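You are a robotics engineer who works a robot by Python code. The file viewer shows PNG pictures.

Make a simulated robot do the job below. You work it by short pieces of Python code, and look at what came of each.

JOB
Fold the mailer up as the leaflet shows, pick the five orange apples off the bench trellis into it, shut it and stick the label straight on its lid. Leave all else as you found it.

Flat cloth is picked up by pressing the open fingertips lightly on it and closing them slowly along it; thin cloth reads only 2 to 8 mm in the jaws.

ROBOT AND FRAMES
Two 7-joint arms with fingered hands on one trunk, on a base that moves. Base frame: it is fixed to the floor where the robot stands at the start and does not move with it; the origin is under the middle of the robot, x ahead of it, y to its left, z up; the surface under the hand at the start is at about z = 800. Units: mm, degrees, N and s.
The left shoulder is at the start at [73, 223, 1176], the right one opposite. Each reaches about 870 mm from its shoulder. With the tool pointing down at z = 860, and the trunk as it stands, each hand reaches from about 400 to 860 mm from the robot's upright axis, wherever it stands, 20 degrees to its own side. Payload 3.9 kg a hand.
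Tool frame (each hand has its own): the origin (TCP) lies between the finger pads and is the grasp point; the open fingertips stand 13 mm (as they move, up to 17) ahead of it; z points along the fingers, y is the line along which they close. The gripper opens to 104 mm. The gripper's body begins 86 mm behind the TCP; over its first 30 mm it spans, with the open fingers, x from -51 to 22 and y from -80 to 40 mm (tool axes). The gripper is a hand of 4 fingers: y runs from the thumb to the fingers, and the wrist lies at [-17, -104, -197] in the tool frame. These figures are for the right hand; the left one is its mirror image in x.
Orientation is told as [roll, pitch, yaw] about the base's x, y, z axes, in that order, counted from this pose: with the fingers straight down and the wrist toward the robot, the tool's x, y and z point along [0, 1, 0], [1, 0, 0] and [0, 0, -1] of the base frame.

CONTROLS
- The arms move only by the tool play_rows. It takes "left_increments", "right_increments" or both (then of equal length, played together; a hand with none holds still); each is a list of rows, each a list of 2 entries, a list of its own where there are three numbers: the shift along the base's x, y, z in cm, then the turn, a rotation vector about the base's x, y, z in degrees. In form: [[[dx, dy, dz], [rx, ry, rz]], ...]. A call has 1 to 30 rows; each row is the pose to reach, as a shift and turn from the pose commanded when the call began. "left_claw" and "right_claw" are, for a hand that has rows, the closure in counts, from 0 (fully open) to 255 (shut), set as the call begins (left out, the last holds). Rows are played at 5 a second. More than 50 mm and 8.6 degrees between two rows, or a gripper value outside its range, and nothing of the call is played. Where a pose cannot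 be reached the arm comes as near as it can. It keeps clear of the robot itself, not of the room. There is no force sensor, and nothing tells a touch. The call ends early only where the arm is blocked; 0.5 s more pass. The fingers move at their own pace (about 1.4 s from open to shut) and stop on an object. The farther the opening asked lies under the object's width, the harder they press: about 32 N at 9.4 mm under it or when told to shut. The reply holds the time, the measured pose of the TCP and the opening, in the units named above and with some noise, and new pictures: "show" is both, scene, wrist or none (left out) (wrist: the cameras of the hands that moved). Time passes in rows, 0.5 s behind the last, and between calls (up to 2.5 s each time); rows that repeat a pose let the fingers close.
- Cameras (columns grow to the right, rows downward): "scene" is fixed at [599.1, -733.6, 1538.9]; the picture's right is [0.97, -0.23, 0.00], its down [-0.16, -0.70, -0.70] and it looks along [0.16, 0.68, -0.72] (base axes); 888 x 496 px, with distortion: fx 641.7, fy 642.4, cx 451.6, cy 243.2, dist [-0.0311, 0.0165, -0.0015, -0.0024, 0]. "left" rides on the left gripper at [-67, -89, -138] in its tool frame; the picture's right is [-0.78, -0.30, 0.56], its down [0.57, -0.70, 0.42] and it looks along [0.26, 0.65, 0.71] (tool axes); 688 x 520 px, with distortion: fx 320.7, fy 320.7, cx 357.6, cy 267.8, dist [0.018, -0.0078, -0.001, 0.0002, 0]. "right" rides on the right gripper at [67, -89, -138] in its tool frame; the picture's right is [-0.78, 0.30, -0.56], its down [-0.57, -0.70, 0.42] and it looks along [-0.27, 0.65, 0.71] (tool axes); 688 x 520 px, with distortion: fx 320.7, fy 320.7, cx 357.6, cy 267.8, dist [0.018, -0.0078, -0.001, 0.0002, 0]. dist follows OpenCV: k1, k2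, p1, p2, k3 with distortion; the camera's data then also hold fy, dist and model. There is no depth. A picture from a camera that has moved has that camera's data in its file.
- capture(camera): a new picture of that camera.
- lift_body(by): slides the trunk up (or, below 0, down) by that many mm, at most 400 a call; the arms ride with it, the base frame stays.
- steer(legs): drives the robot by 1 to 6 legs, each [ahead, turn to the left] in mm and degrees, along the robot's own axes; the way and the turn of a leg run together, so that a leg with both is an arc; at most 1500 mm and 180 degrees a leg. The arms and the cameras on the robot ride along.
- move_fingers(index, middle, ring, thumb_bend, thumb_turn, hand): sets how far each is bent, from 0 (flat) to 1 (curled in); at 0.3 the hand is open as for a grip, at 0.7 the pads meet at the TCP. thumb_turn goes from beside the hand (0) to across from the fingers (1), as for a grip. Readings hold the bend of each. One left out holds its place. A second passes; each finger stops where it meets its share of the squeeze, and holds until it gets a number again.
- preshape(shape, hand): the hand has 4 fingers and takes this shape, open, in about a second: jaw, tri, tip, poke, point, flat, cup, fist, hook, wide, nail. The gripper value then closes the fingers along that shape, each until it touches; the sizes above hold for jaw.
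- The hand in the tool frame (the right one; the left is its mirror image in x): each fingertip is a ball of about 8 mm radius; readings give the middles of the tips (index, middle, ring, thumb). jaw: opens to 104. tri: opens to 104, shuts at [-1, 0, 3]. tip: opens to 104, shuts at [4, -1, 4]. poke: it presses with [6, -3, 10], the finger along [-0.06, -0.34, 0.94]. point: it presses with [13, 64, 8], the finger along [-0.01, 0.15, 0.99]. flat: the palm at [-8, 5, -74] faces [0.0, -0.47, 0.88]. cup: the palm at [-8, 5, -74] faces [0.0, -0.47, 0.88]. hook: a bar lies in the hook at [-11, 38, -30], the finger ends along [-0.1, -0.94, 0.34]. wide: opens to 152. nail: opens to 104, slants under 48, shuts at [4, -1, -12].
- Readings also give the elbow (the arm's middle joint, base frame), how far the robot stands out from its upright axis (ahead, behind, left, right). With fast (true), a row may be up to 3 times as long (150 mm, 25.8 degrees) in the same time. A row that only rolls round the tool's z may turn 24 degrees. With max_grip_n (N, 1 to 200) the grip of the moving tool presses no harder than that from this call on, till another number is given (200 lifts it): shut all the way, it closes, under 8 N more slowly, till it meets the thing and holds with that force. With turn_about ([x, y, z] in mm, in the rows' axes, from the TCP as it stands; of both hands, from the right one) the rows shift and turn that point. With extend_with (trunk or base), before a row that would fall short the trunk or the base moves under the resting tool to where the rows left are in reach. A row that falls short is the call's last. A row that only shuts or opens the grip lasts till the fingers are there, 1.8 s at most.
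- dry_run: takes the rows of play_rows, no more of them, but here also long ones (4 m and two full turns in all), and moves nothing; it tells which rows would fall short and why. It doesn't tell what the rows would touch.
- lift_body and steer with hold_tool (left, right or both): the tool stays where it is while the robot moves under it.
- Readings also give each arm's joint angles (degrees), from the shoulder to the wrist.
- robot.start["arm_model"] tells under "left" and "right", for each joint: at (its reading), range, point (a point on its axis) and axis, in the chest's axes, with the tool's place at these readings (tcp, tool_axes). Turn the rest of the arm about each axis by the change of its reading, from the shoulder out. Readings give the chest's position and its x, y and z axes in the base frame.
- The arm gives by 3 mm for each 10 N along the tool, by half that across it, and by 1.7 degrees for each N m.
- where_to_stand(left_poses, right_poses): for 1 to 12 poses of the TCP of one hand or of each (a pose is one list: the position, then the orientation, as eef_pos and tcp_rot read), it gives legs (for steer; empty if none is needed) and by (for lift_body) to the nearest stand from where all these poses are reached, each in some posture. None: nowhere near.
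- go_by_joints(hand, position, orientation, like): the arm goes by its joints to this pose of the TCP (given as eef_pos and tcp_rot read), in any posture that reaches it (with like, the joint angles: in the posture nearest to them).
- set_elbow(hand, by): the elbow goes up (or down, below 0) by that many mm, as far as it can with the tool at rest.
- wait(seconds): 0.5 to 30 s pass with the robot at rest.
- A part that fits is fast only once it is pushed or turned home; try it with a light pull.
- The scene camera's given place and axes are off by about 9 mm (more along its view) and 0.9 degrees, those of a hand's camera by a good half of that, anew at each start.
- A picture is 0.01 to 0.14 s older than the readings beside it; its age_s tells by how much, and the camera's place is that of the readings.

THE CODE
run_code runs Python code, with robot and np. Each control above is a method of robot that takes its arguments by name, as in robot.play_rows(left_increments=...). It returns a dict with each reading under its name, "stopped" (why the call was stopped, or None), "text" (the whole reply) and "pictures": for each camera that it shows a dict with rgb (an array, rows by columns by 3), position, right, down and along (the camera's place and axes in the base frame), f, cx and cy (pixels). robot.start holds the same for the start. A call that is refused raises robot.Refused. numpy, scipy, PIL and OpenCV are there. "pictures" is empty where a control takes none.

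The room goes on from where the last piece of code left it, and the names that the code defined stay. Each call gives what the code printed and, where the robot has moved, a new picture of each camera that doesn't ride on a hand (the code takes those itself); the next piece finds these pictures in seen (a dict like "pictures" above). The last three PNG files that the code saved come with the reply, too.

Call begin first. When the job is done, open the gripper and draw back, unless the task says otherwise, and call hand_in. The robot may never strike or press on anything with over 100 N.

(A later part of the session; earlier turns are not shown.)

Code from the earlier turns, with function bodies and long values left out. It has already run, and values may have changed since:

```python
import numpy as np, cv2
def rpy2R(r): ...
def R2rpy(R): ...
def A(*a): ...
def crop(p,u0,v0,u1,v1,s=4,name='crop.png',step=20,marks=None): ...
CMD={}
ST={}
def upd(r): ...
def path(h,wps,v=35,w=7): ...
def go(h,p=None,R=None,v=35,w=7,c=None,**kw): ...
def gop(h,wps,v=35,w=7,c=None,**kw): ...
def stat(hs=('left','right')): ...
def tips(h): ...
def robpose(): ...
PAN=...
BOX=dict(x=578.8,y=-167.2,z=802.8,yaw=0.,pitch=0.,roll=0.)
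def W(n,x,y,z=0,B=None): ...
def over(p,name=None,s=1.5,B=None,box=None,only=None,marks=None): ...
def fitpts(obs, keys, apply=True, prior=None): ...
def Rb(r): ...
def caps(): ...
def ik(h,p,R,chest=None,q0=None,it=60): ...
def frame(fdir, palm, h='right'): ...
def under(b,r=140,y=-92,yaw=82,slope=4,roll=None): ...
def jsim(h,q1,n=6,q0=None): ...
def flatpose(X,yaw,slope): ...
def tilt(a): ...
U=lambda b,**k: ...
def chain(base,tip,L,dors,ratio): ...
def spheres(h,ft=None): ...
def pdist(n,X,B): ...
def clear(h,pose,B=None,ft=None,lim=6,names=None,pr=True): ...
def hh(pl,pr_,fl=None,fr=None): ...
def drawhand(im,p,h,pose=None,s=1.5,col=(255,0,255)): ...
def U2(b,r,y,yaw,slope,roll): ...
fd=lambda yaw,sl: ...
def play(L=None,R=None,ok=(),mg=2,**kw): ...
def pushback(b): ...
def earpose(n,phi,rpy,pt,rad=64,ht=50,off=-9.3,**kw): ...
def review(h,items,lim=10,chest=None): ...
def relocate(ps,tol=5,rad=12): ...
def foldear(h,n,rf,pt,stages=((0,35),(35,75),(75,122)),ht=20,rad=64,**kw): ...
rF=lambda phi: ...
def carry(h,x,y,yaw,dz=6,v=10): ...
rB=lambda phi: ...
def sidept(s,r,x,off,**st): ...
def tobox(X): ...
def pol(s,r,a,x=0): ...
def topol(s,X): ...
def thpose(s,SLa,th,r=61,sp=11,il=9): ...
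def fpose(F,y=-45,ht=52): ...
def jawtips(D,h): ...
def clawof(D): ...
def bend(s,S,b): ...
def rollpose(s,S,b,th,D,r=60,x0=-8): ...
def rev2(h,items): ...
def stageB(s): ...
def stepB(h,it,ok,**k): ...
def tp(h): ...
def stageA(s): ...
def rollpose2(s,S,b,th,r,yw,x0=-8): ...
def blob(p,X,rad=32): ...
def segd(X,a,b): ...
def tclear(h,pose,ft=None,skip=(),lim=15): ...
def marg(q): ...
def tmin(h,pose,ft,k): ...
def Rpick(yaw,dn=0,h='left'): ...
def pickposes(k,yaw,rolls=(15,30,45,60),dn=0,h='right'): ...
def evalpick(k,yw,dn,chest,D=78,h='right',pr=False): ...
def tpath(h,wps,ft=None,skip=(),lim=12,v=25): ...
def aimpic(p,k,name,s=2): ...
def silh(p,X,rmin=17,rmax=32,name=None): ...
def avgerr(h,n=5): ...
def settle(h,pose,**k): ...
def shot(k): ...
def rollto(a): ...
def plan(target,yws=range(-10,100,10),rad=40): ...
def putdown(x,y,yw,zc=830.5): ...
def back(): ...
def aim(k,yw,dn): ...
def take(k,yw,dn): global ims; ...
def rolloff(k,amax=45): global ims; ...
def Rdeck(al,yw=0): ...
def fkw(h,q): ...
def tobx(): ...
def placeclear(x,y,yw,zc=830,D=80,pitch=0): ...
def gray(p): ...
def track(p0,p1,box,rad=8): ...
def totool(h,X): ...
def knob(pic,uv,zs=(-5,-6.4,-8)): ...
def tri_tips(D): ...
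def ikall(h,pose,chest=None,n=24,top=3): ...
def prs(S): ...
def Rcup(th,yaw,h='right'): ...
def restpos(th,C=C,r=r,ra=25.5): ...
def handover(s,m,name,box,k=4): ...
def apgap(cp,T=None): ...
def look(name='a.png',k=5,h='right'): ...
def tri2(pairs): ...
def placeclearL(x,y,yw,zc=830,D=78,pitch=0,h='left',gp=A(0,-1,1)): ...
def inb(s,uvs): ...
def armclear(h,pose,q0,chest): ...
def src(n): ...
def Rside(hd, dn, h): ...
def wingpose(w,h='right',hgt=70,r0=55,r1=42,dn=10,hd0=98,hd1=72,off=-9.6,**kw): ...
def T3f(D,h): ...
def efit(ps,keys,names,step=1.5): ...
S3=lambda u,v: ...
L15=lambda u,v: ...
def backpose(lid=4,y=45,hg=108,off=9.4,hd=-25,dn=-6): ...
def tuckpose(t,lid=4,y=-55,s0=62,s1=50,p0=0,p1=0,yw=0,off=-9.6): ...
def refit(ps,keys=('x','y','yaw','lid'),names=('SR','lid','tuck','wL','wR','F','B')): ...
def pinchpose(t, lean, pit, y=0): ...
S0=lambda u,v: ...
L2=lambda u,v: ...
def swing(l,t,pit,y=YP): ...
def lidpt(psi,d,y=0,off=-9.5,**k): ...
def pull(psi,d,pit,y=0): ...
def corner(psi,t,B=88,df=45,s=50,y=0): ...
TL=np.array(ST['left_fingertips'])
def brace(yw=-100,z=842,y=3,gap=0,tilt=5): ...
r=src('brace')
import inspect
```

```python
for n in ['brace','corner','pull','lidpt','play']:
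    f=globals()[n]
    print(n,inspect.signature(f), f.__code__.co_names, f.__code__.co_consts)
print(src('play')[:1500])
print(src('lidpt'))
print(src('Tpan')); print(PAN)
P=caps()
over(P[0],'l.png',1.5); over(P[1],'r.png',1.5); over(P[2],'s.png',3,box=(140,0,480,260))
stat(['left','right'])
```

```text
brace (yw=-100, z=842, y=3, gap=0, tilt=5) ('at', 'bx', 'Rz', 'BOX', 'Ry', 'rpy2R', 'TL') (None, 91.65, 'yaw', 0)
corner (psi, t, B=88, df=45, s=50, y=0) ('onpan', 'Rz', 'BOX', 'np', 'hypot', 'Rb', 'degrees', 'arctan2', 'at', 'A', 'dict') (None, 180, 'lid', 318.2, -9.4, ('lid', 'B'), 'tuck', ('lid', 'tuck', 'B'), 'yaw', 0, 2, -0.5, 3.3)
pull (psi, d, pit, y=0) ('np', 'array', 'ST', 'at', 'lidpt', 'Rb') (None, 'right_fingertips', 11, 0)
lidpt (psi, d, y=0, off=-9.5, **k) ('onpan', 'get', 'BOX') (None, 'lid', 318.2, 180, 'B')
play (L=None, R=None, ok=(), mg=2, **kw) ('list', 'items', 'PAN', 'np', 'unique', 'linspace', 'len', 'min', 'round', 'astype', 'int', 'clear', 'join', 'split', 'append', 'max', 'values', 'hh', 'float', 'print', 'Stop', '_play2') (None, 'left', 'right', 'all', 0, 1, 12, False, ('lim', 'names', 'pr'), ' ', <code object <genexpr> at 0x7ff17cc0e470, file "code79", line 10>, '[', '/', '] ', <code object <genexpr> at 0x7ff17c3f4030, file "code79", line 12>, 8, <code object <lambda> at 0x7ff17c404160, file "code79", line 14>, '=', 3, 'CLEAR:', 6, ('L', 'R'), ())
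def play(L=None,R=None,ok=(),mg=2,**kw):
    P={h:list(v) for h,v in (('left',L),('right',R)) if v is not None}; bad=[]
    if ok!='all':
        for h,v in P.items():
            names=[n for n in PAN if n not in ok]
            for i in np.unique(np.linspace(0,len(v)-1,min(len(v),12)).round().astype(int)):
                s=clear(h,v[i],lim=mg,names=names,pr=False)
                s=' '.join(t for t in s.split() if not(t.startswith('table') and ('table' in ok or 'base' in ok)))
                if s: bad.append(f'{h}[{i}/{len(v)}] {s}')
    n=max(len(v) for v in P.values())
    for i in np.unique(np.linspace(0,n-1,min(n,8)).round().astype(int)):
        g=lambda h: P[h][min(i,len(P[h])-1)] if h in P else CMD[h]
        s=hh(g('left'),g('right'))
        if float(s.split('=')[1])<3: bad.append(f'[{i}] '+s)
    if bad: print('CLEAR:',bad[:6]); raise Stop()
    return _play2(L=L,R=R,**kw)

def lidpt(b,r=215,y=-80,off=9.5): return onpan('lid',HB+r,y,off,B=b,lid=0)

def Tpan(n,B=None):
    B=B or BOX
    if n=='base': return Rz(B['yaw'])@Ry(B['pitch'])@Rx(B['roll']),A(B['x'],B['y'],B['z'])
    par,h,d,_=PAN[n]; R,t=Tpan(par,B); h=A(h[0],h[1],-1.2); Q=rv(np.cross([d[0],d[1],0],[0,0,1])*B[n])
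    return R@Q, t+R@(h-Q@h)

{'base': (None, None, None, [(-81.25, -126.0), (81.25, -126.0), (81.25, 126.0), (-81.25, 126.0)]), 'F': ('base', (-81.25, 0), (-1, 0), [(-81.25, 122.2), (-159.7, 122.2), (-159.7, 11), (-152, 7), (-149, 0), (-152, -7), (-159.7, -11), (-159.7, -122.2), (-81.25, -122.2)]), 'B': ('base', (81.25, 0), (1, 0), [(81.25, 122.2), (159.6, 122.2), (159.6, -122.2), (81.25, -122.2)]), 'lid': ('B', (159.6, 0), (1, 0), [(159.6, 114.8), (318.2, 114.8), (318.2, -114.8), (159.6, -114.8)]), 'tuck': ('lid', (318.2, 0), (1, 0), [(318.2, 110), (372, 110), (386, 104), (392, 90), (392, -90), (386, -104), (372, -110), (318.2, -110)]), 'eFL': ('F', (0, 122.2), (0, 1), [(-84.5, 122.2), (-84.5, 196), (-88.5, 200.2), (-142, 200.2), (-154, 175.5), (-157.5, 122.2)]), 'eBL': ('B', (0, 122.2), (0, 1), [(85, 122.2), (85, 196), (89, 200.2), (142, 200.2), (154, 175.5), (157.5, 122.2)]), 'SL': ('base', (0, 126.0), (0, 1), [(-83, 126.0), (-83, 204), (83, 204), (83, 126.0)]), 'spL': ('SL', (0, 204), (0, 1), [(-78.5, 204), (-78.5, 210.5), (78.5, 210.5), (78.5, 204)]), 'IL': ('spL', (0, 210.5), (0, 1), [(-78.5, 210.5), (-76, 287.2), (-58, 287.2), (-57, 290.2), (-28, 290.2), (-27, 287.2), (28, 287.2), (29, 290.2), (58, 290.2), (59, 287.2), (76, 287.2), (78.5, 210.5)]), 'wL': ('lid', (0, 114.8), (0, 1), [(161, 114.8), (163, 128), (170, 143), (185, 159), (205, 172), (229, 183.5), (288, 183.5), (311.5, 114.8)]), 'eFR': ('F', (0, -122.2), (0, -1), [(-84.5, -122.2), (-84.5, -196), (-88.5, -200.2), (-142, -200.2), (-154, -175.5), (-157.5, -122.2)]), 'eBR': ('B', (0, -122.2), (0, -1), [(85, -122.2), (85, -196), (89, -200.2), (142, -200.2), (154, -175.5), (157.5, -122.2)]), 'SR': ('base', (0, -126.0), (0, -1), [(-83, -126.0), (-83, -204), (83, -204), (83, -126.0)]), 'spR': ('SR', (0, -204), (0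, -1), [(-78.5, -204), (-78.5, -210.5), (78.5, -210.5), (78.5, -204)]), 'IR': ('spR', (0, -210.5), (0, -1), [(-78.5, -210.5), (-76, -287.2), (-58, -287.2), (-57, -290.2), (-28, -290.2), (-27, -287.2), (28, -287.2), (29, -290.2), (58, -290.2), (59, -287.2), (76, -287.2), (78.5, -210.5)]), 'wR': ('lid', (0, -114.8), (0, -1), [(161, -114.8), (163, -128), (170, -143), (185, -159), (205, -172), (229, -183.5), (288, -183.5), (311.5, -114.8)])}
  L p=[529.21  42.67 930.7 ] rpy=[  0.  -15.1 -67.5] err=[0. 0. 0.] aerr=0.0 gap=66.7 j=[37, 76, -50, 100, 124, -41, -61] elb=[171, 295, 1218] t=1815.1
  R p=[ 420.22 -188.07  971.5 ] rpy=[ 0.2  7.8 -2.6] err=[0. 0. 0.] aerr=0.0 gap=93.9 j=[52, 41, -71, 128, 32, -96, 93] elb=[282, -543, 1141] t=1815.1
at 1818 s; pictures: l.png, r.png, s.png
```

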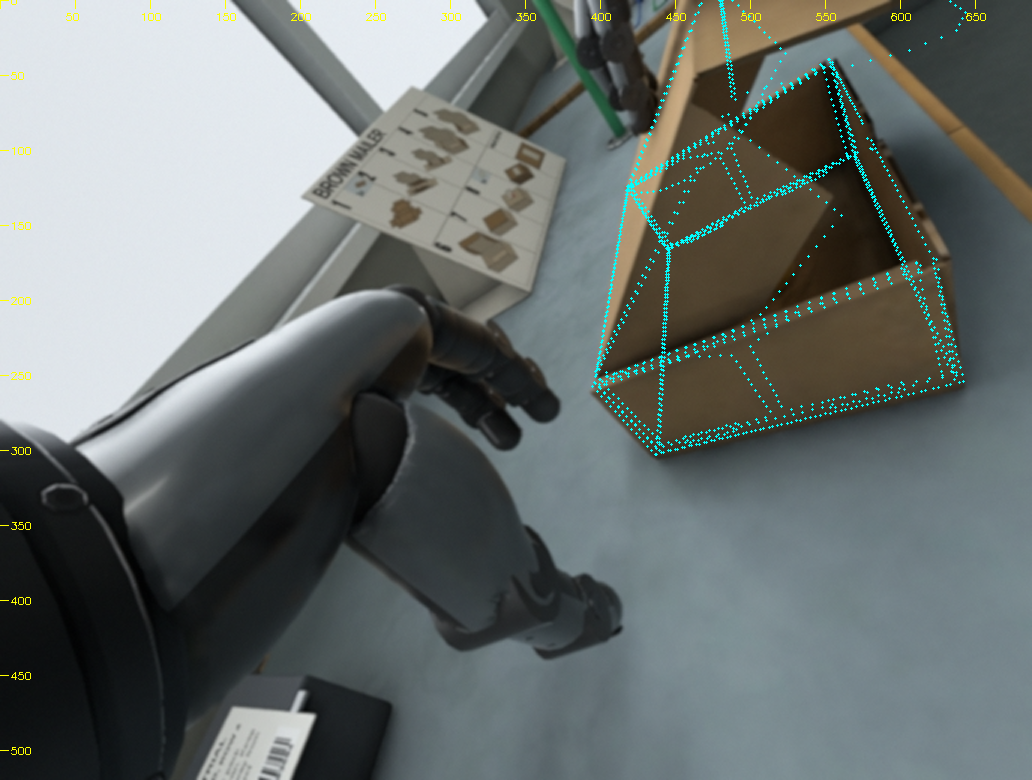

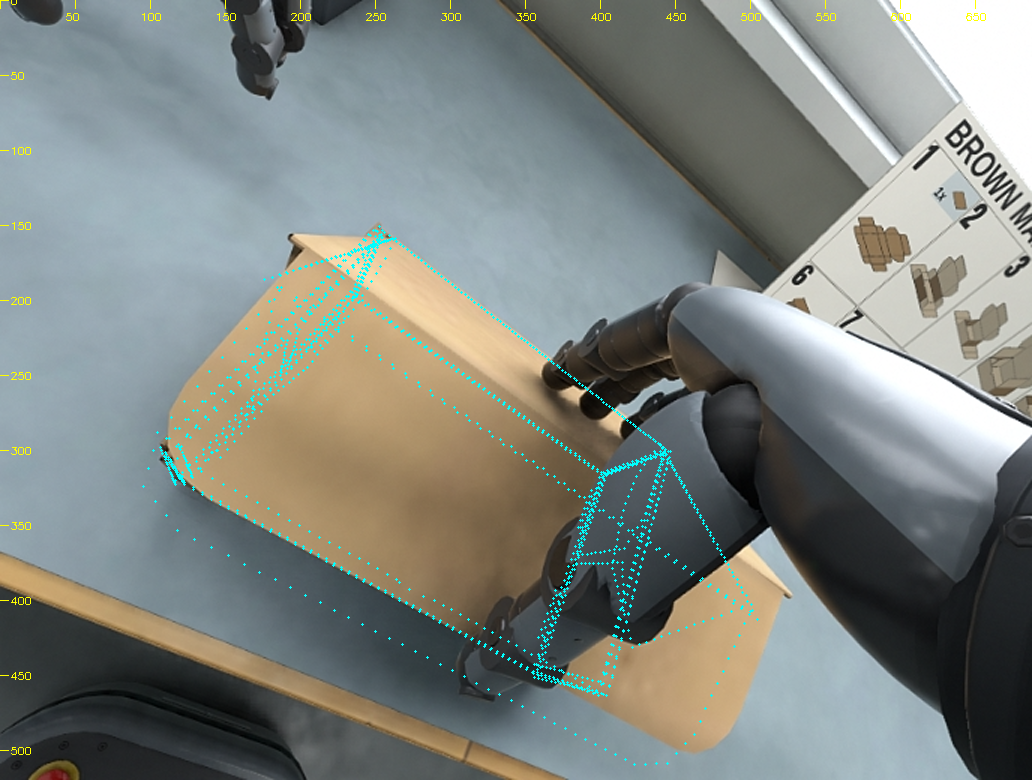

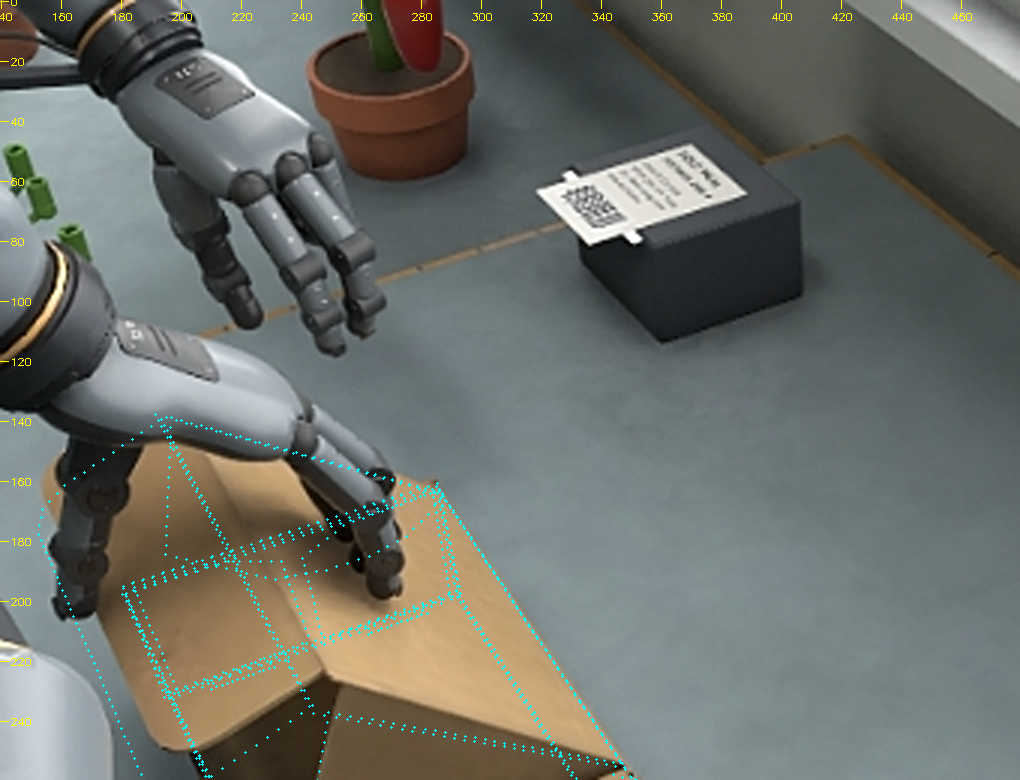

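```python
obs=[(P[2],'lid',(318.2,-114.8),S0(328,675)),(P[1],'lid',(318.2,114.8),L15(292,236)),(P[1],'lid',(318.2,-114.8),L15(790,595)),(P[2],'lid',(159.6,-114.8),S0(625,768))]
print(obs[0][3],obs[1][3])
fitpts(obs,['lid'])
print(BOX['B'],BOX['lid'],180-BOX['B']-BOX['lid'])
print(TL, ST['left_fingertips'])
for yw,tl in ((-90,8),(-90,15),(-90,25)):
    ps=brace(yw=yw,tilt=tl,y=-30,z=842,gap=0)
    print(yw,tl,ps[0].round(),np.round(R2rpy(ps[1])))
    print(np.round([tobox(ps[0]+ps[1]@t) for t in np.array(ST['left_fingertips'],float)]))
    clear('left',ps,lim=15); print(hh(ps,CMD['right']))
    for psi,t in ((38,60),(32,98),(20,98)):
        c=corner(psi,t); print('  ',hh(ps,c[0]))
over(P[1],'r.png',1.5); over(P[2],'s.png',3,box=(140,100,480,360))
```

```text
(249.0033333333333, 224.67) (194.49666666666667, 157.16333333333336)
fit {'lid': 46.9} res [ 1.6  1.9 -0.4 -1.6 -2.2 -0.6 -0.4 -0.3]
89 46.92467578256765 44.07532421743235
[[-11.2  41.4   3.7]
 [ 10.6  40.4   3.3]
 [ 30.4  -7.  -54.1]
 [ -0.2 -42.1   2.6]] [[-11.2, 41.4, 3.7], [10.6, 40.4, 3.3], [30.4, -7.0, -54.1], [-0.2, -42.1, 2.6]]
-90 8 [ 572. -182.  844.] [ -8.   0. -92.]
[[ 92. -30. 842.]
 [113. -29. 839.]
 [141.  18. 893.]
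 [103.  54. 842.]]
    B:idx3=0 lid:th2=1
L.th1-R.idx3=77
   L.th1-R.idx3=72
   L.th1-R.idx3=73
   L.th1-R.idx3=86
-90 15 [ 572. -182.  843.] [-15.   0. -92.]
[[ 92. -30. 842.]
 [113. -29. 837.]
 [147.  18. 887.]
 [103.  54. 840.]]
    B:idx3=0 lid:th2=6
L.th1-R.idx3=89
   L.th1-R.idx3=84
   L.th1-R.idx3=85
   L.th1-R.idx3=96
-90 25 [ 572. -182.  841.] [-25.   0. -92.]
[[ 92. -30. 842.]
 [112. -29. 833.]
 [154.  18. 877.]
 [102.  54. 838.]]
    B:idx3=0 lid:th2=12
L.palm-R.mid2=105
   L.palm-R.mid2=100
   L.th1-R.idx3=101
   L.th1-R.idx3=109
at 1818 s; pictures: r.png, s.png
```

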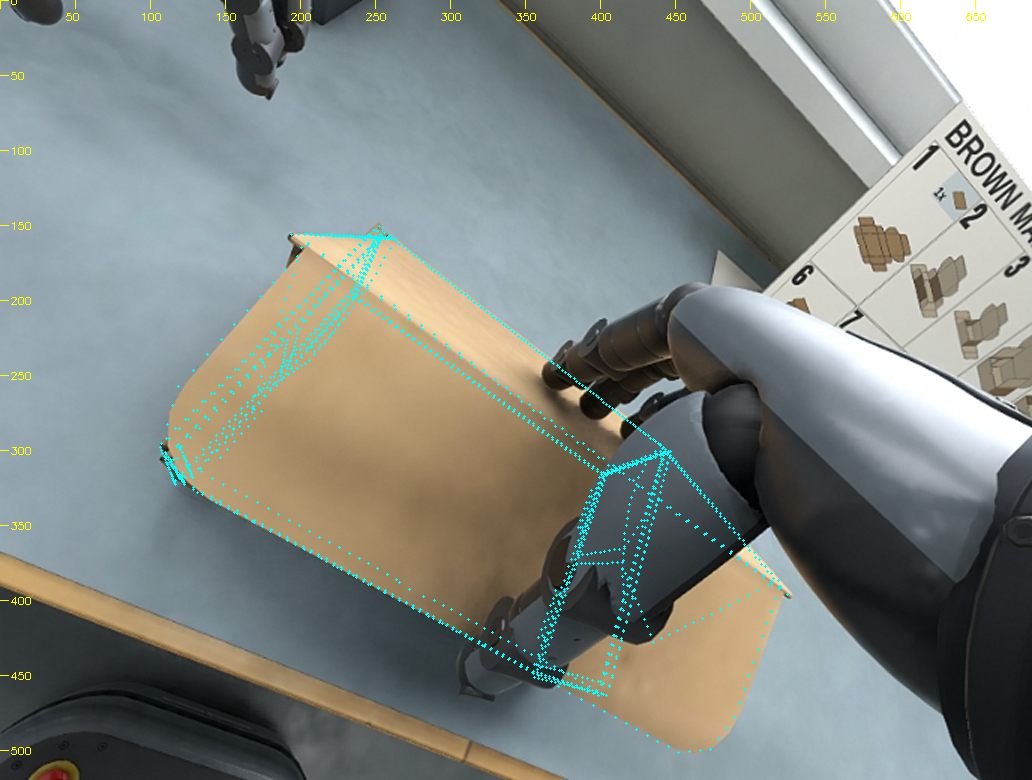

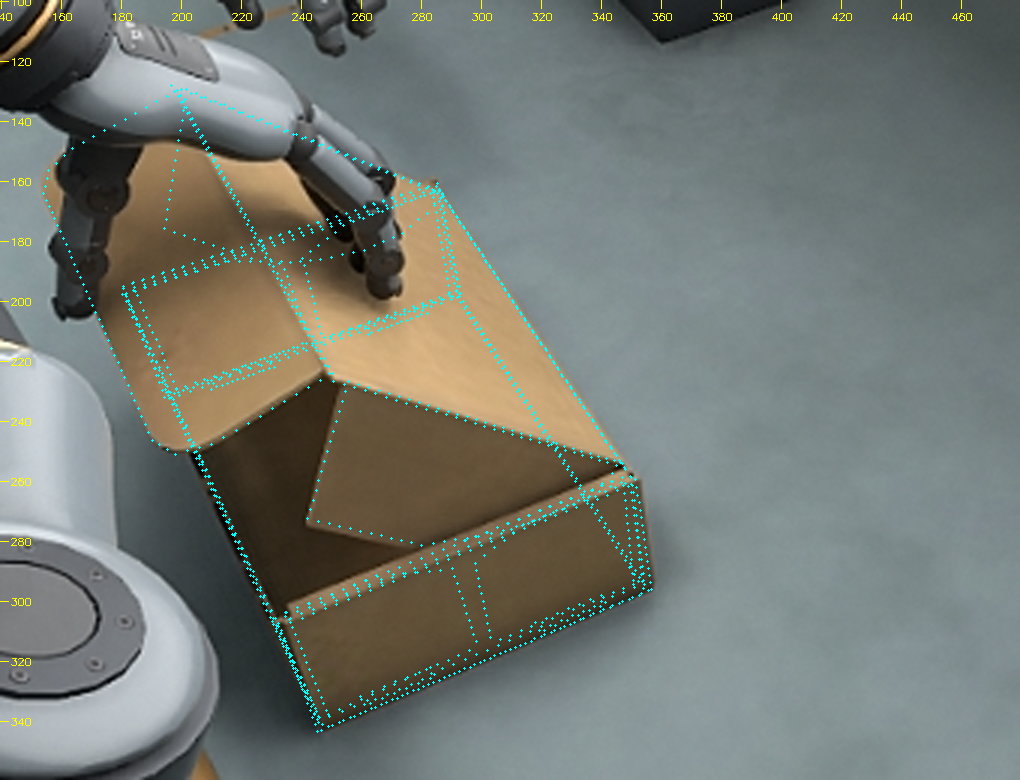

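```python
b0=brace(yw=-90,tilt=12,y=-30,z=845,gap=30)
b1=brace(yw=-90,tilt=12,y=-30,z=845,gap=8)
w=[(A(600,-20,935),rpy2R([-8,-5,-80])),(b0[0]+A(0,0,50),b0[1]),b0,b1]
o=path('left',w,35,7)
print(len(o)); 
for i in range(0,len(o),2): clear('left',o[i],lim=15)
gop('left',w)
P=caps()
over(P[0],'l.png',1.5); over(P[2],'s.png',3,box=(140,100,480,360))
print(np.round([tobox(t) for t in tips('left')],1))
```

```text
11
    
    
    
    
    
    B:idx3=8 lid:th2=11
DRY: ['left hand would fall short: row 9, 10 (row 9: the arm is stretched; short by 9.0 mm and 0.0 degrees; another posture of the arm reaches the last pose; with extend_with the robot looks for a place from which the rows are in reach)'] of 11
Traceback (most recent call last):
  File "code291", line 7, in <module>
    gop('left',w)
    ~~~^^^^^^^^^^
  File "code79", line 18, in play
    return _play2(L=L,R=R,**kw)
  File "code75", line 8, in play
    if 'short' in r['text']: print('DRY:',[l for l in r['text'].split('\n') if 'short' in l],'of',len(idx)); raise Stop()
                                                                                                             ^^^^^^^^^^^^
Stop
at 1820 s; pictures: scene
```

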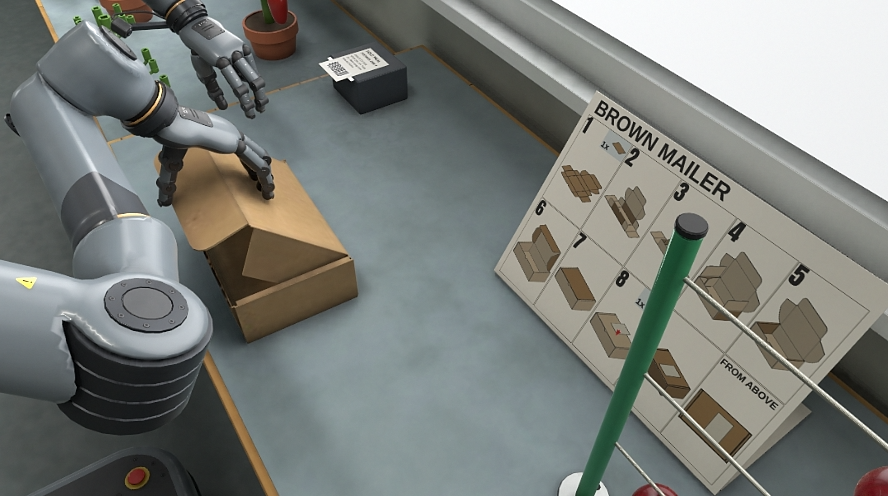

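```python
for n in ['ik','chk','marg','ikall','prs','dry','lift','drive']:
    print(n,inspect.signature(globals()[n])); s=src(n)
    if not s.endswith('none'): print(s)
print(ST['chest'] if 'chest' in ST else [k for k in ST])
```

```text
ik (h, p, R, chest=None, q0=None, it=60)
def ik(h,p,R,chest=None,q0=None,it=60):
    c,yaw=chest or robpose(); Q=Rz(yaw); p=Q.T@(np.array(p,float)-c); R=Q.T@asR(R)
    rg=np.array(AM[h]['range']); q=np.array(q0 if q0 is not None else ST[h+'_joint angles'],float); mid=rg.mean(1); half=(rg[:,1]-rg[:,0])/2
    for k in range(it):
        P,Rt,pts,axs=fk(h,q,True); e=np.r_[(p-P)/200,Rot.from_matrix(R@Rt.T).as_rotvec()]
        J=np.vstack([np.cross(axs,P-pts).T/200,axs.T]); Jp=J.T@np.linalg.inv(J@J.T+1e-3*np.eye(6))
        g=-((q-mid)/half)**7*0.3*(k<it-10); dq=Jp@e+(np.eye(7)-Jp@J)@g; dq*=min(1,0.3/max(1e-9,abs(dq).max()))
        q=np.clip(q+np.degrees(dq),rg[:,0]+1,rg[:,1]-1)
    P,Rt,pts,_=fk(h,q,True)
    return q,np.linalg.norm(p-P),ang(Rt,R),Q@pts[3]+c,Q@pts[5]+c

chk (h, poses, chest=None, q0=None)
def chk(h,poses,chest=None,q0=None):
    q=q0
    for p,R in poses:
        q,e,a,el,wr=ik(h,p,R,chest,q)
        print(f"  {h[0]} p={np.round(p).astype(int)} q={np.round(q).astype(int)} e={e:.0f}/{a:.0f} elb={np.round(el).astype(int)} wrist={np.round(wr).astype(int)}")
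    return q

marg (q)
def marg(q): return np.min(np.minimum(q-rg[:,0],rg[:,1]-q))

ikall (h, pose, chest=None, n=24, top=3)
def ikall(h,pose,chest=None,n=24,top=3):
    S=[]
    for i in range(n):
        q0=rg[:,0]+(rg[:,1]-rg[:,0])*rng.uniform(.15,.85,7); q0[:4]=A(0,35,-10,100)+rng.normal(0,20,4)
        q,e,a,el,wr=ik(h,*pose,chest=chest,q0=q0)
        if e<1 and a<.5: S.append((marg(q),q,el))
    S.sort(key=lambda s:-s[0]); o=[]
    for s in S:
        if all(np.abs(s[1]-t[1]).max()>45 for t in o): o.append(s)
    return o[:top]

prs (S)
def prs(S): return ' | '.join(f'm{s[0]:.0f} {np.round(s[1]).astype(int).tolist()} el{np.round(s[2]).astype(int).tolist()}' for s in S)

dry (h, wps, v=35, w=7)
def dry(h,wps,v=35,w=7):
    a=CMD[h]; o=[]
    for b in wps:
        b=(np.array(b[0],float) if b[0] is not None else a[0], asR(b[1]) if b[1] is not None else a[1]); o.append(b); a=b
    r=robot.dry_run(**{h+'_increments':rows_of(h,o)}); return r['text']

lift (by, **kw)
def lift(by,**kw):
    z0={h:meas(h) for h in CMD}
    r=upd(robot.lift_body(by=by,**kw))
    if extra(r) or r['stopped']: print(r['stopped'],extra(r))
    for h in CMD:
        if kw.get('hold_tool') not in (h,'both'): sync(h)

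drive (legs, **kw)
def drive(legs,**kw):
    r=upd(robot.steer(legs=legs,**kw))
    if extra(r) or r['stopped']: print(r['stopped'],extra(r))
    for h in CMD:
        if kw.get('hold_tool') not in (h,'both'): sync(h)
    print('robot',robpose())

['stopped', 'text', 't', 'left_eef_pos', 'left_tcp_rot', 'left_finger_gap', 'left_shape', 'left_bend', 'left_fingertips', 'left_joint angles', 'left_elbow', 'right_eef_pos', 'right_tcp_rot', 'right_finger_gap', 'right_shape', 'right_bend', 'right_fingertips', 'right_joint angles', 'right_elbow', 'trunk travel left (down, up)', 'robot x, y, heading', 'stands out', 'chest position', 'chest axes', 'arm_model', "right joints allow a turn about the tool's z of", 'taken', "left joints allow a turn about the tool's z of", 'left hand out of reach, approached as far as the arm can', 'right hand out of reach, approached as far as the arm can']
at 1820 s; pictures: none, as the robot has not moved
```

```python
c0,y0=robpose(); print(c0,y0)
for dx,dz in ((0,0),(0,-40),(0,-80),(40,0),(40,-40)):
    ch=(c0+A(dx,0,dz),y0); print('---',dx,dz)
    for yw in (-90,-80):
        ps=brace(yw=yw,tilt=12,y=-30,z=845,gap=0)
        q,e,a,el,wr=ik('left',*ps,chest=ch); print(' L',yw,np.round(q),round(e),round(marg(q)),np.round(el), np.round([tobox(ps[0]+ps[1]@t) for t in TL])[[0,3]].tolist())
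    q=None
    for psi,t in ((38,60),(32,98),(20,98)):
        c=corner(psi,t); q,e,a,el,wr=ik('right',*c[0],chest=ch,q0=q); print(' R',psi,np.round(q),round(e),round(marg(q)),np.round(el),np.round(wr))
```

```text
[ -27.15 -186.57 1261.7 ] 0.02226571309150316
--- 0 0
 L -90 [ 61.  17. -55.  44.  99. -72. -64.] 0 40 [ 322.   43. 1145.] [[92.0, -30.0, 845.0], [103.0, 54.0, 844.0]]
 L -80 [ 58.  25. -60.  61.  97. -63. -47.] 0 48 [ 313.   89. 1139.] [[92.0, -30.0, 845.0], [88.0, 54.0, 847.0]]
 R 38 [ 68.  47. -86. 130.  38. -86. 104.] 0 14 [ 309. -547. 1216.] [ 341. -200. 1173.]
 R 32 [ 35.  36. -82. 123. -18. -94.  94.] 0 21 [ 222. -540. 1067.] [ 259. -197. 1088.]
 R 20 [  8.  27. -70. 113. -52. -77.  85.] 0 31 [  95. -513.  995.] [ 222. -195. 1023.]
--- 0 -40
 L -90 [ 62.  22. -56.  54. 101. -73. -57.] 0 42 [ 325.   70. 1117.] [[92.0, -30.0, 845.0], [103.0, 54.0, 844.0]]
 L -80 [ 60.  29. -60.  68.  98. -65. -42.] 0 50 [ 316.  107. 1115.] [[92.0, -30.0, 845.0], [88.0, 54.0, 847.0]]
 R 38 [ 77.  50. -86. 133.  47. -86. 106.] 0 11 [ 316. -547. 1220.] [ 341. -200. 1173.]
 R 32 [ 48.  40. -86. 130.  -8. -99. 100.] 0 14 [ 265. -543. 1076.] [ 259. -197. 1088.]
 R 20 [  9.  26. -69. 119. -49. -81.  79.] 0 25 [ 104. -511.  956.] [ 222. -195. 1023.]
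--- 0 -80
 L -90 [ 64.  26. -56.  61. 102. -75. -53.] 0 40 [ 328.   87. 1091.] [[92.0, -30.0, 845.0], [103.0, 54.0, 844.0]]
 L -80 [ 62.  33. -59.  73.  99. -67. -38.] 0 48 [ 320.  119. 1092.] [[92.0, -30.0, 845.0], [88.0, 54.0, 847.0]]
 R 38 [ 85.  53. -86. 135.  55. -85. 107.] 0 9 [ 315. -547. 1223.] [ 341. -200. 1173.]
 R 32 [  64.   44.  -92.  136.    6. -102.  109.] 0 8 [ 305. -541. 1108.] [ 259. -197. 1088.]
 R 20 [ 12.  25. -68. 124. -46. -86.  74.] 0 20 [ 119. -506.  918.] [ 222. -195. 1023.]
--- 40 0
 L -90 [ 55.  27. -60.  66.  99. -67. -54.] 0 48 [ 346.  100. 1132.] [[92.0, -30.0, 845.0], [103.0, 54.0, 844.0]]
 L -80 [ 55.  33. -64.  77.  95. -59. -39.] 0 56 [ 339.  130. 1137.] [[92.0, -30.0, 845.0], [88.0, 54.0, 847.0]]
 R 38 [ 68.  47. -88. 136.  36. -90. 109.] 0 8 [ 348. -548. 1213.] [ 341. -200. 1173.]
 R 32 [ 22.  32. -78. 126. -30. -94.  85.] 0 18 [ 203. -531. 1025.] [ 259. -197. 1088.]
 R 20 [ -3.  25. -68. 115. -61. -74.  82.] 0 29 [  79. -505.  987.] [ 222. -195. 1023.]
--- 40 -40
 L -90 [ 57.  31. -59.  72. 100. -69. -49.] 0 46 [ 350.  117. 1108.] [[92.0, -30.0, 845.0], [103.0, 54.0, 844.0]]
 L -80 [ 57.  37. -63.  82.  97. -60. -35.] 0 55 [ 343.  144. 1115.] [[92.0, -30.0, 845.0], [88.0, 54.0, 847.0]]
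 R 38 [ 77.  50. -88. 139.  45. -89. 112.] 0 5 [ 356. -548. 1221.] [ 341. -200. 1173.]
 R 32 [  34.   35.  -82.  132.  -20. -103.   90.] 0 12 [ 257. -536. 1020.] [ 259. -197. 1088.]
 R 20 [ -3.  23. -68. 121. -60. -77.  75.] 0 23 [  78. -496.  944.] [ 222. -195. 1023.]
at 1820 s; pictures: none, as the robot has not moved
```

```python
b0=brace(yw=-82,tilt=15,y=-30,z=845,gap=18)
b1=brace(yw=-82,tilt=15,y=-30,z=845,gap=8)
w=[(A(590,-30,935),rpy2R([-10,-5,-76])),(b0[0]+A(0,0,50),b0[1]),b0,b1]
o=path('left',w,35,7)
for i in range(0,len(o),1): clear('left',o[i],lim=12)
print(np.round([tobox(b1[0]+b1[1]@t) for t in TL]))
gop('left',w)
P=caps()
over(P[0],'l.png',1.5); over(P[2],'s.png',3,box=(140,100,480,360))
print(np.round([tobox(t) for t in tips('left')],1))
```

```text
B:th2=10 lid:th2=11
    B:th2=-0 lid:th2=1
[[100. -30. 845.]
 [120. -26. 840.]
 [148.  24. 892.]
 [ 99.  54. 846.]]
CLEAR: ['left[10/11] B:th2=-0 lid:th2=1']
Traceback (most recent call last):
  File "code294", line 7, in <module>
    gop('left',w)
    ~~~^^^^^^^^^^
  File "code79", line 17, in play
    if bad: print('CLEAR:',bad[:6]); raise Stop()
                                     ^^^^^^^^^^^^
Stop
at 1820 s; pictures: none, as the robot has not moved
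```

```python
for tl in (15,22,30):
  for z in (855,865):
    b1=brace(yw=-82,tilt=tl,y=-30,z=z,gap=0)
    print(tl,z,np.round([tobox(b1[0]+b1[1]@t) for t in TL])[[0,3]].tolist(), round(marg(ik('left',*b1)[0])), np.round(ik('left',*b1)[0]),end=' '); clear('left',b1,lim=12)
C,r,nm=spheres('left'); print([(n,np.round(c).tolist(),round(float(x))) for c,x,n in zip(C,r,nm) if n.startswith('th') or n.startswith('idx')])
```

```text
15 855 [[92.0, -30.0, 855.0], [91.0, 54.0, 856.0]] 45 [ 60.  22. -58.  54.  99. -69. -50.]     B:th2=-8 lid:th2=-8
15 865 [[92.0, -30.0, 865.0], [91.0, 54.0, 866.0]] 46 [ 60.  23. -58.  56.  99. -69. -49.]     B:th3=-5 lid:th3=-5
22 855 [[92.0, -30.0, 855.0], [91.0, 54.0, 856.0]] 29 [ 65.  11. -53.  31. 100. -78. -57.]     B:th2=-5 lid:th2=-5
22 865 [[92.0, -30.0, 865.0], [91.0, 54.0, 866.0]] 35 [ 65.  14. -54.  37. 101. -78. -54.]     B:th3=-3 lid:th3=-3
30 855 [[92.0, -30.0, 855.0], [92.0, 54.0, 856.0]] 6 [ 72.   1. -42.   8.  92. -86. -64.]     B:th2=-2 lid:th2=-2
30 865 [[92.0, -30.0, 865.0], [92.0, 54.0, 866.0]] 7 [ 72.   1. -41.   9.  92. -86. -63.]     B:th3=-1 lid:th3=-1
[('idx1', [-9.0, 29.0, -77.0], 10), ('idx1', [-9.0, 32.0, -70.0], 10), ('idx1', [-9.0, 35.0, -63.0], 10), ('idx1', [-10.0, 37.0, -57.0], 10), ('idx1', [-10.0, 40.0, -50.0], 10), ('idx1', [-10.0, 43.0, -43.0], 10), ('idx1', [-10.0, 46.0, -36.0], 10), ('idx2', [-10.0, 46.0, -36.0], 9), ('idx2', [-10.0, 46.0, -28.0], 9), ('idx2', [-11.0, 46.0, -19.0], 9), ('idx2', [-11.0, 46.0, -11.0], 8), ('idx3', [-11.0, 46.0, -11.0], 8), ('idx3', [-11.0, 44.0, -3.0], 8), ('idx3', [-11.0, 41.0, 4.0], 8), ('th1', [-13.0, -26.0, -98.0], 15), ('th1', [-13.0, -29.0, -91.0], 15), ('th1', [-14.0, -32.0, -85.0], 14), ('th1', [-14.0, -34.0, -78.0], 14), ('th1', [-15.0, -37.0, -72.0], 13), ('th1', [-15.0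, -40.0, -65.0], 13), ('th1', [-16.0, -43.0, -59.0], 12), ('th1', [-16.0, -46.0, -52.0], 12), ('th2', [-16.0, -46.0, -52.0], 10), ('th2', [-15.0, -46.0, -45.0], 10), ('th2', [-14.0, -47.0, -38.0], 10), ('th2', [-13.0, -48.0, -32.0], 10), ('th2', [-12.0, -49.0, -25.0], 10), ('th2', [-11.0, -49.0, -18.0], 10), ('th3', [-11.0, -49.0, -18.0], 9), ('th3', [-7.0, -47.0, -11.0], 9), ('th3', [-4.0, -45.0, -4.0], 8), ('th3', [-0.0, -42.0, 3.0], 8)]
at 1820 s; pictures: none, as the robot has not moved
```

```python
BR=lambda g: brace(yw=-86,tilt=14,y=-28,z=862,gap=g)
b0=BR(16); b1=BR(6); clear('left',BR(0),lim=12)
w=[(A(590,-30,945),rpy2R([-10,-5,-76])),(b0[0]+A(0,0,50),b0[1]),b0,b1]
gop('left',w)
P=caps()
over(P[0],'l.png',1.5); over(P[2],'s.png',3,box=(140,100,480,360))
print(np.round([tobox(t) for t in tips('left')],1))
```

```text
lid:th2=-2 B:th2=-2
  L p=[ 574.32 -177.53  862.9 ] rpy=[-14.2   1.1 -88.6] err=[-0.95  1.65 -0.69] aerr=0.3 gap=66.5 j=[66, 21, -66, 47, 110, -69, -58] elb=[330, 57, 1169] t=1824.3
[[ 96.6 -26.4 861.3]
 [117.7 -23.9 856.3]
 [147.8  24.7 908. ]
 [101.9  57.7 861.2]]
at 1825 s; pictures: scene, l.png, s.png
```

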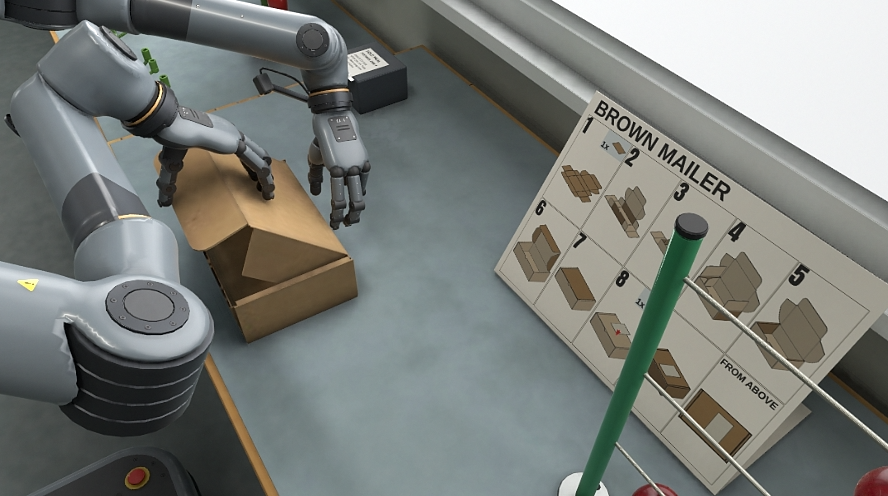

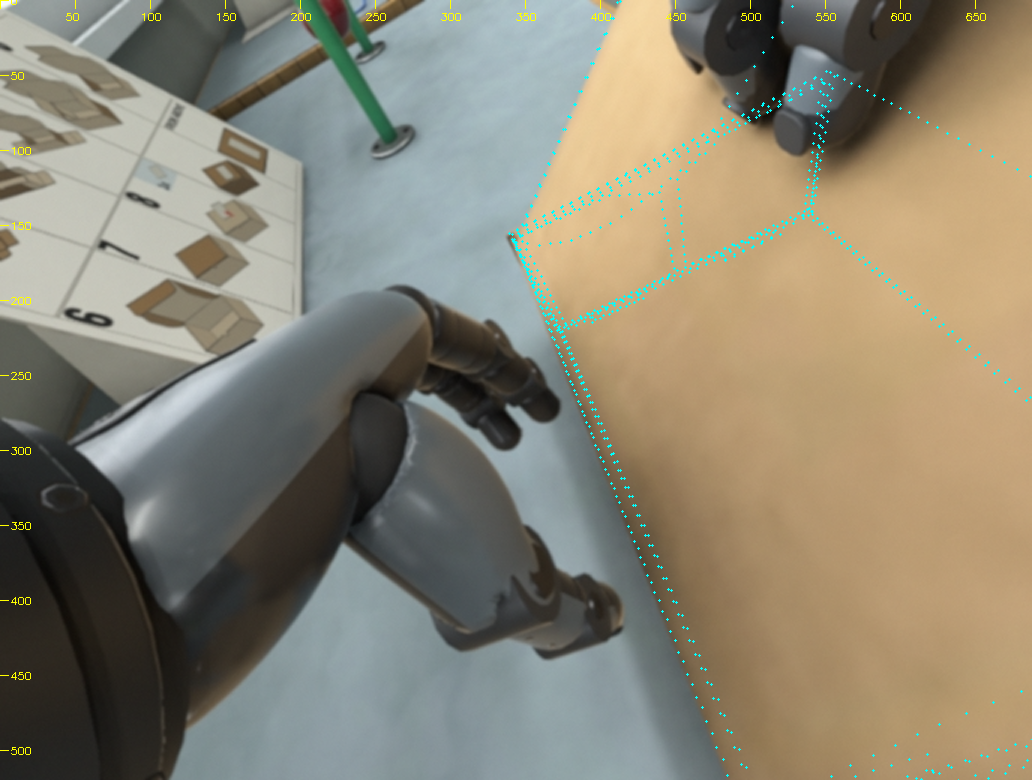

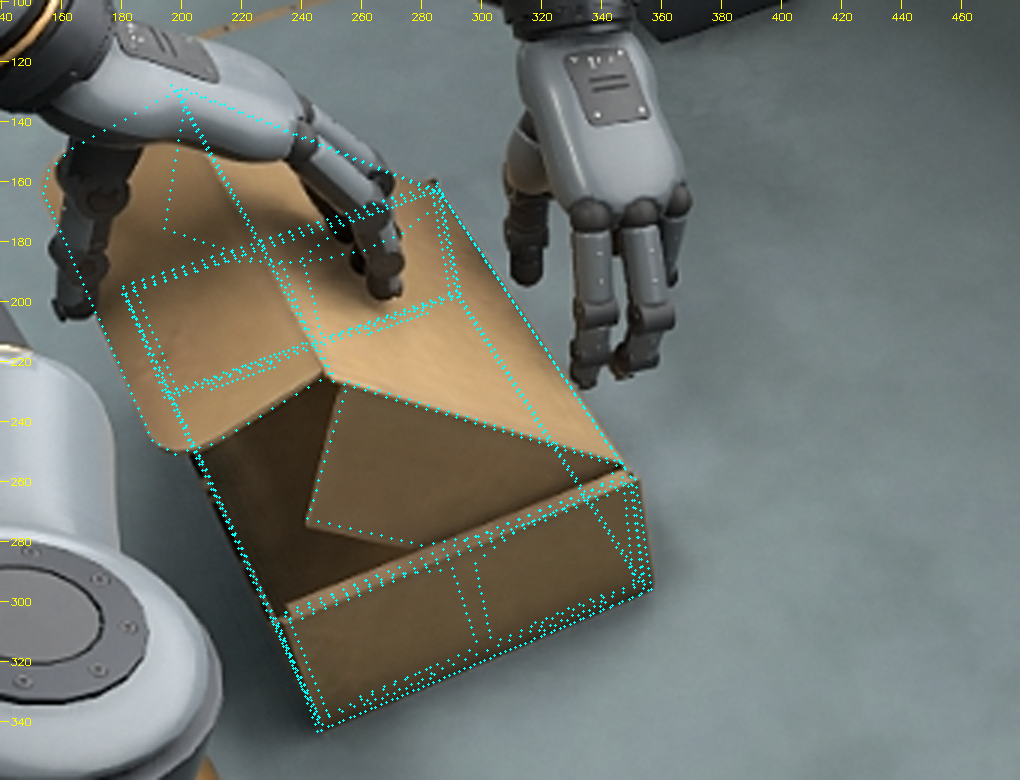

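```python
go('left',*BR(2.5),ok='all')
for psi,t in ((44,52),(44,59),(42,68),(40,78),(37,88),(34,96),(32,99),(28,99),(24,99),(20,99)):
    ps,D,stt=corner(psi,t); B=dict(BOX); B.update(stt)
    print(psi,t,'D',round(D,1),clawof(D),np.round(tobox(ps[0])),np.round(R2rpy(ps[1]),1),'tip',np.round(tobox(W('tuck',392,0,0,B)),1),'thumb',np.round(tobox(ps[0]+ps[1]@jawtips(D,'right')[3])),end=' ')
    clear('right',ps,B=B,ft=jawtips(D,'right'),lim=3)
print(np.round([tobox(t) for t in tips('right')],1))
```

```text
L p=[ 571.71 -179.14  863.1 ] rpy=[-14.2   1.1 -88.6] err=[-0.06 -0.11 -0.49] aerr=0.3 gap=66.5 j=[66, 22, -66, 50, 110, -68, -57] elb=[331, 60, 1166] t=1827.3
44 52 D 93.8 64 [-35.   0. 982.] [-0.  16.7 -2.5] tip [-103.    -0.   978.6] thumb [-80.   0. 994.]     lid:mid3=-0 tuck:th3=1
44 59 D 92.2 69 [-35.  -0. 979.] [ 0.  13.  -2.5] tip [-101.1   -0.   969.8] thumb [-80.  -0. 987.]     lid:mid3=-0 tuck:th3=1
42 68 D 89.5 75 [-38.   0. 971.] [ 0.   6.2 -2.5] tip [-99.7   0.  952.6] thumb [-83.   0. 974.]     lid:mid3=-0 tuck:th3=1
40 78 D 86.0 84 [-39.  -0. 963.] [ 0.  -1.1 -2.5] tip [-94.9  -0.  935.5] thumb [-83.  -0. 959.]     lid:mid3=-0 tuck:th3=0
37 88 D 81.7 94 [-41.  -0. 953.] [ 0.  -9.4 -2.5] tip [-88.2  -0.  917.2] thumb [-81.  -0. 943.]     lid:idx3=-0 tuck:th3=0
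34 96 D 77.9 104 [-43.  -0. 943.] [  0.  -16.7  -2.5] tip [-81.1   0.  902.9] thumb [-79.  -0. 930.]     lid:idx3=-0 tuck:th3=0
32 99 D 76.4 107 [-44.  -0. 938.] [  0.  -20.4  -2.5] tip [-78.2   0.  895.5] thumb [-79.  -0. 922.]     lid:idx3=-0 tuck:th3=0
28 99 D 76.4 107 [-48.  -0. 929.] [ -0.  -24.4  -2.5] tip [-78.9  -0.  884.2] thumb [-81.  -0. 911.]     lid:idx3=-0 tuck:th3=0
24 99 D 76.4 107 [-51.  -0. 920.] [  0.  -28.4  -2.5] tip [-78.8  -0.  872.8] thumb [-83.  -0. 899.]     lid:idx3=-0 tuck:th3=0
20 99 D 76.4 107 [-53.   0. 910.] [  0.  -32.4  -2.5] tip [-78.   -0.  861.5] thumb [-84.   0. 887.]     lid:idx3=-0 tuck:th3=0
[[  10.6   10.8  958.6]
 [  12.2  -11.9  957. ]
 [  10.9  -36.1  960.5]
 [-106.2   -1.1  976.6]]
at 1827 s; pictures: scene
```

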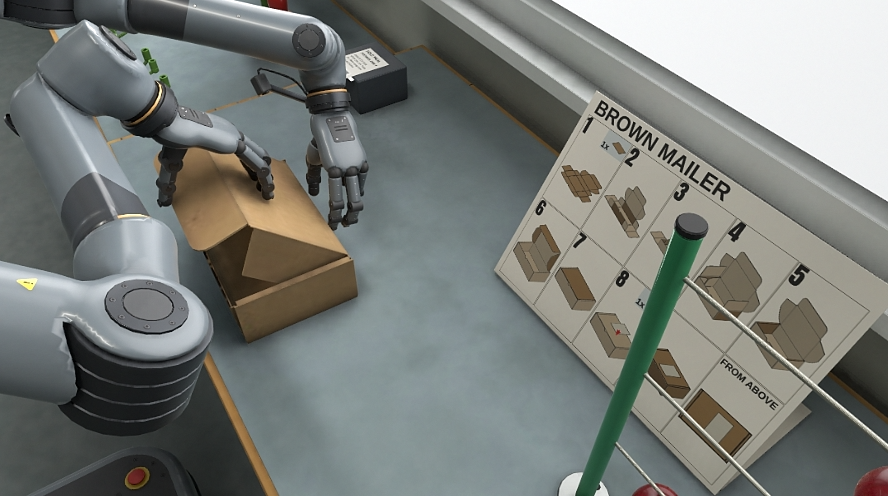

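```python
def cpose(psi,t,D=None,**k):
    ps,D0,stt=corner(psi,t,**k)
    if D is not None: ps=(ps[0]+ps[1]@A(0,-(D-D0)/2,0),ps[1])
    return ps
def cstep(psi,t,dD=0,v=10,w=3,**k):
    ps,D,stt=corner(psi,t,**k)
    go('right',*ps,c=clawof(D+dD),v=v,w=w,ok='all'); BOX.update(stt)
    print(psi,t,'D',round(D,1),np.round([tobox(x) for x in tips('right')]).tolist(), round(np.linalg.norm(np.array(ST['right_fingertips'][0])[1]-np.array(ST['right_fingertips'][3])[1]),1))
def view():
    global P
    P=caps(); over(P[1],'r.png',1.5); over(P[2],'s.png',3,box=(140,100,480,360))
go('right',*cpose(40,56,D=120),v=8,w=3,ok='all')
go('right',*cpose(40,56,D=108),c=clawof(108),v=8,w=3,ok='all')
cstep(40,56)
view()
```

```text
R p=[ 412.1  -186.39  972.6 ] rpy=[-0.1 10.3 -2.6] err=[-1.37 -0.05 -1.82] aerr=0.3 gap=93.9 j=[52, 41, -70, 129, 36, -98, 93] elb=[283, -543, 1138] t=1829.9
  R p=[ 419.3  -185.92  972.2 ] rpy=[-0.  10.4 -2.6] err=[-0.06  0.67 -1.12] aerr=0.2 gap=92.2 j=[52, 41, -70, 128, 36, -97, 92] elb=[285, -539, 1143] t=1830.6
  R p=[ 425.63 -185.78  970.8 ] rpy=[-0.1 10.4 -2.6] err=[-1.14  1.13 -1.14] aerr=0.2 gap=87.6 j=[52, 41, -69, 126, 36, -96, 91] elb=[284, -541, 1144] t=1831.4
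40 56 D 92.9 [[10.0, 13.0, 958.0], [6.0, -10.0, 958.0], [5.0, -32.0, 961.0], [-95.0, 1.0, 977.0]] 107.1
at 1831 s; pictures: scene, r.png, s.png
```

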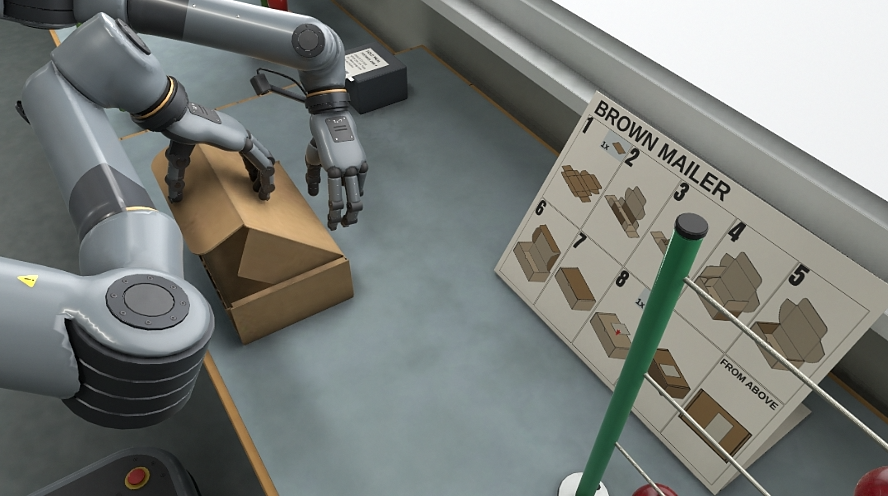

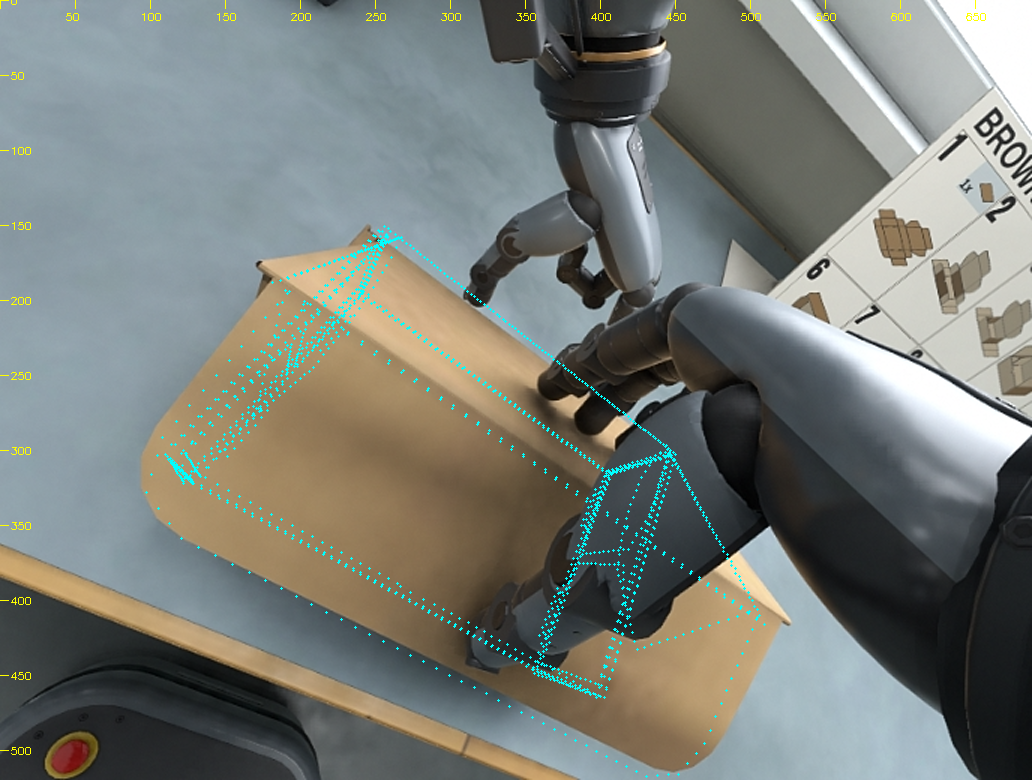

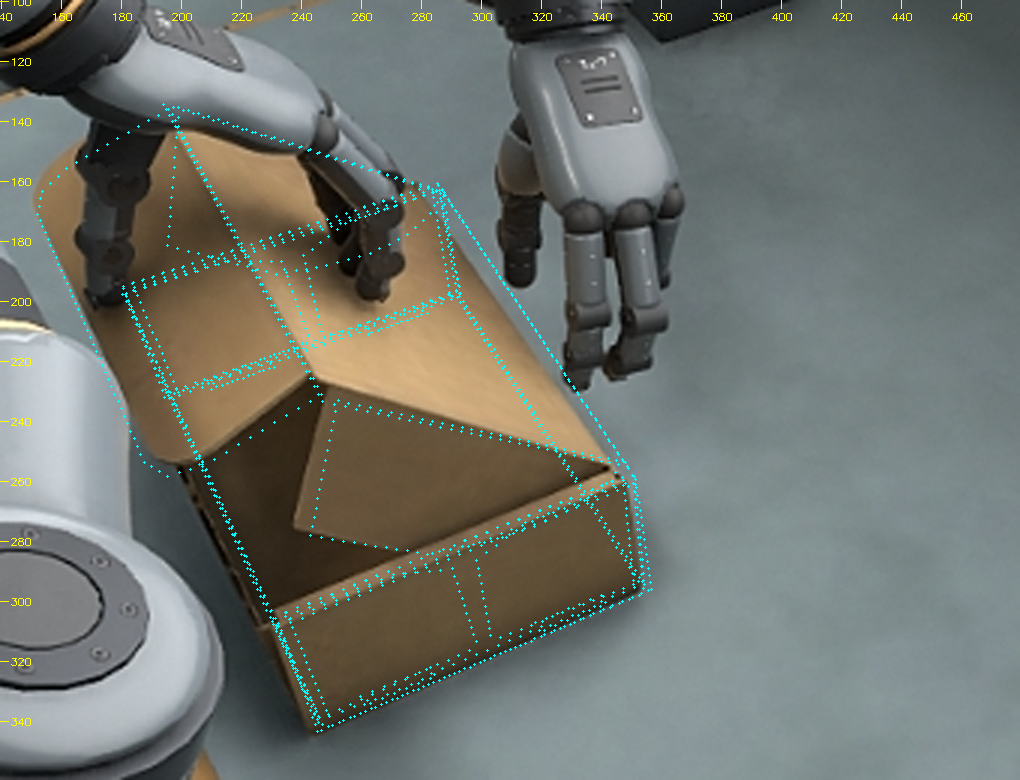

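```python
upd(robot.wait(seconds=1)); print(ST['right_fingertips'],ST['right_finger_gap'],ST['right_bend'])
P=caps()
crop(P[2],140,100,480,360,3,'s.png',20); crop(P[1],0,0,688,520,1.5,'r.png',50)
```

```text
[[11.5, 48.9, 4.9], [-10.5, 48.4, 3.9], [-33.2, 45.5, 1.4], [-0.5, -47.7, 4.3]] 85.8 [0.37, 0.39, 0.41, 0.37, 0.99]
at 1832 s; pictures: scene, s.png, r.png
```

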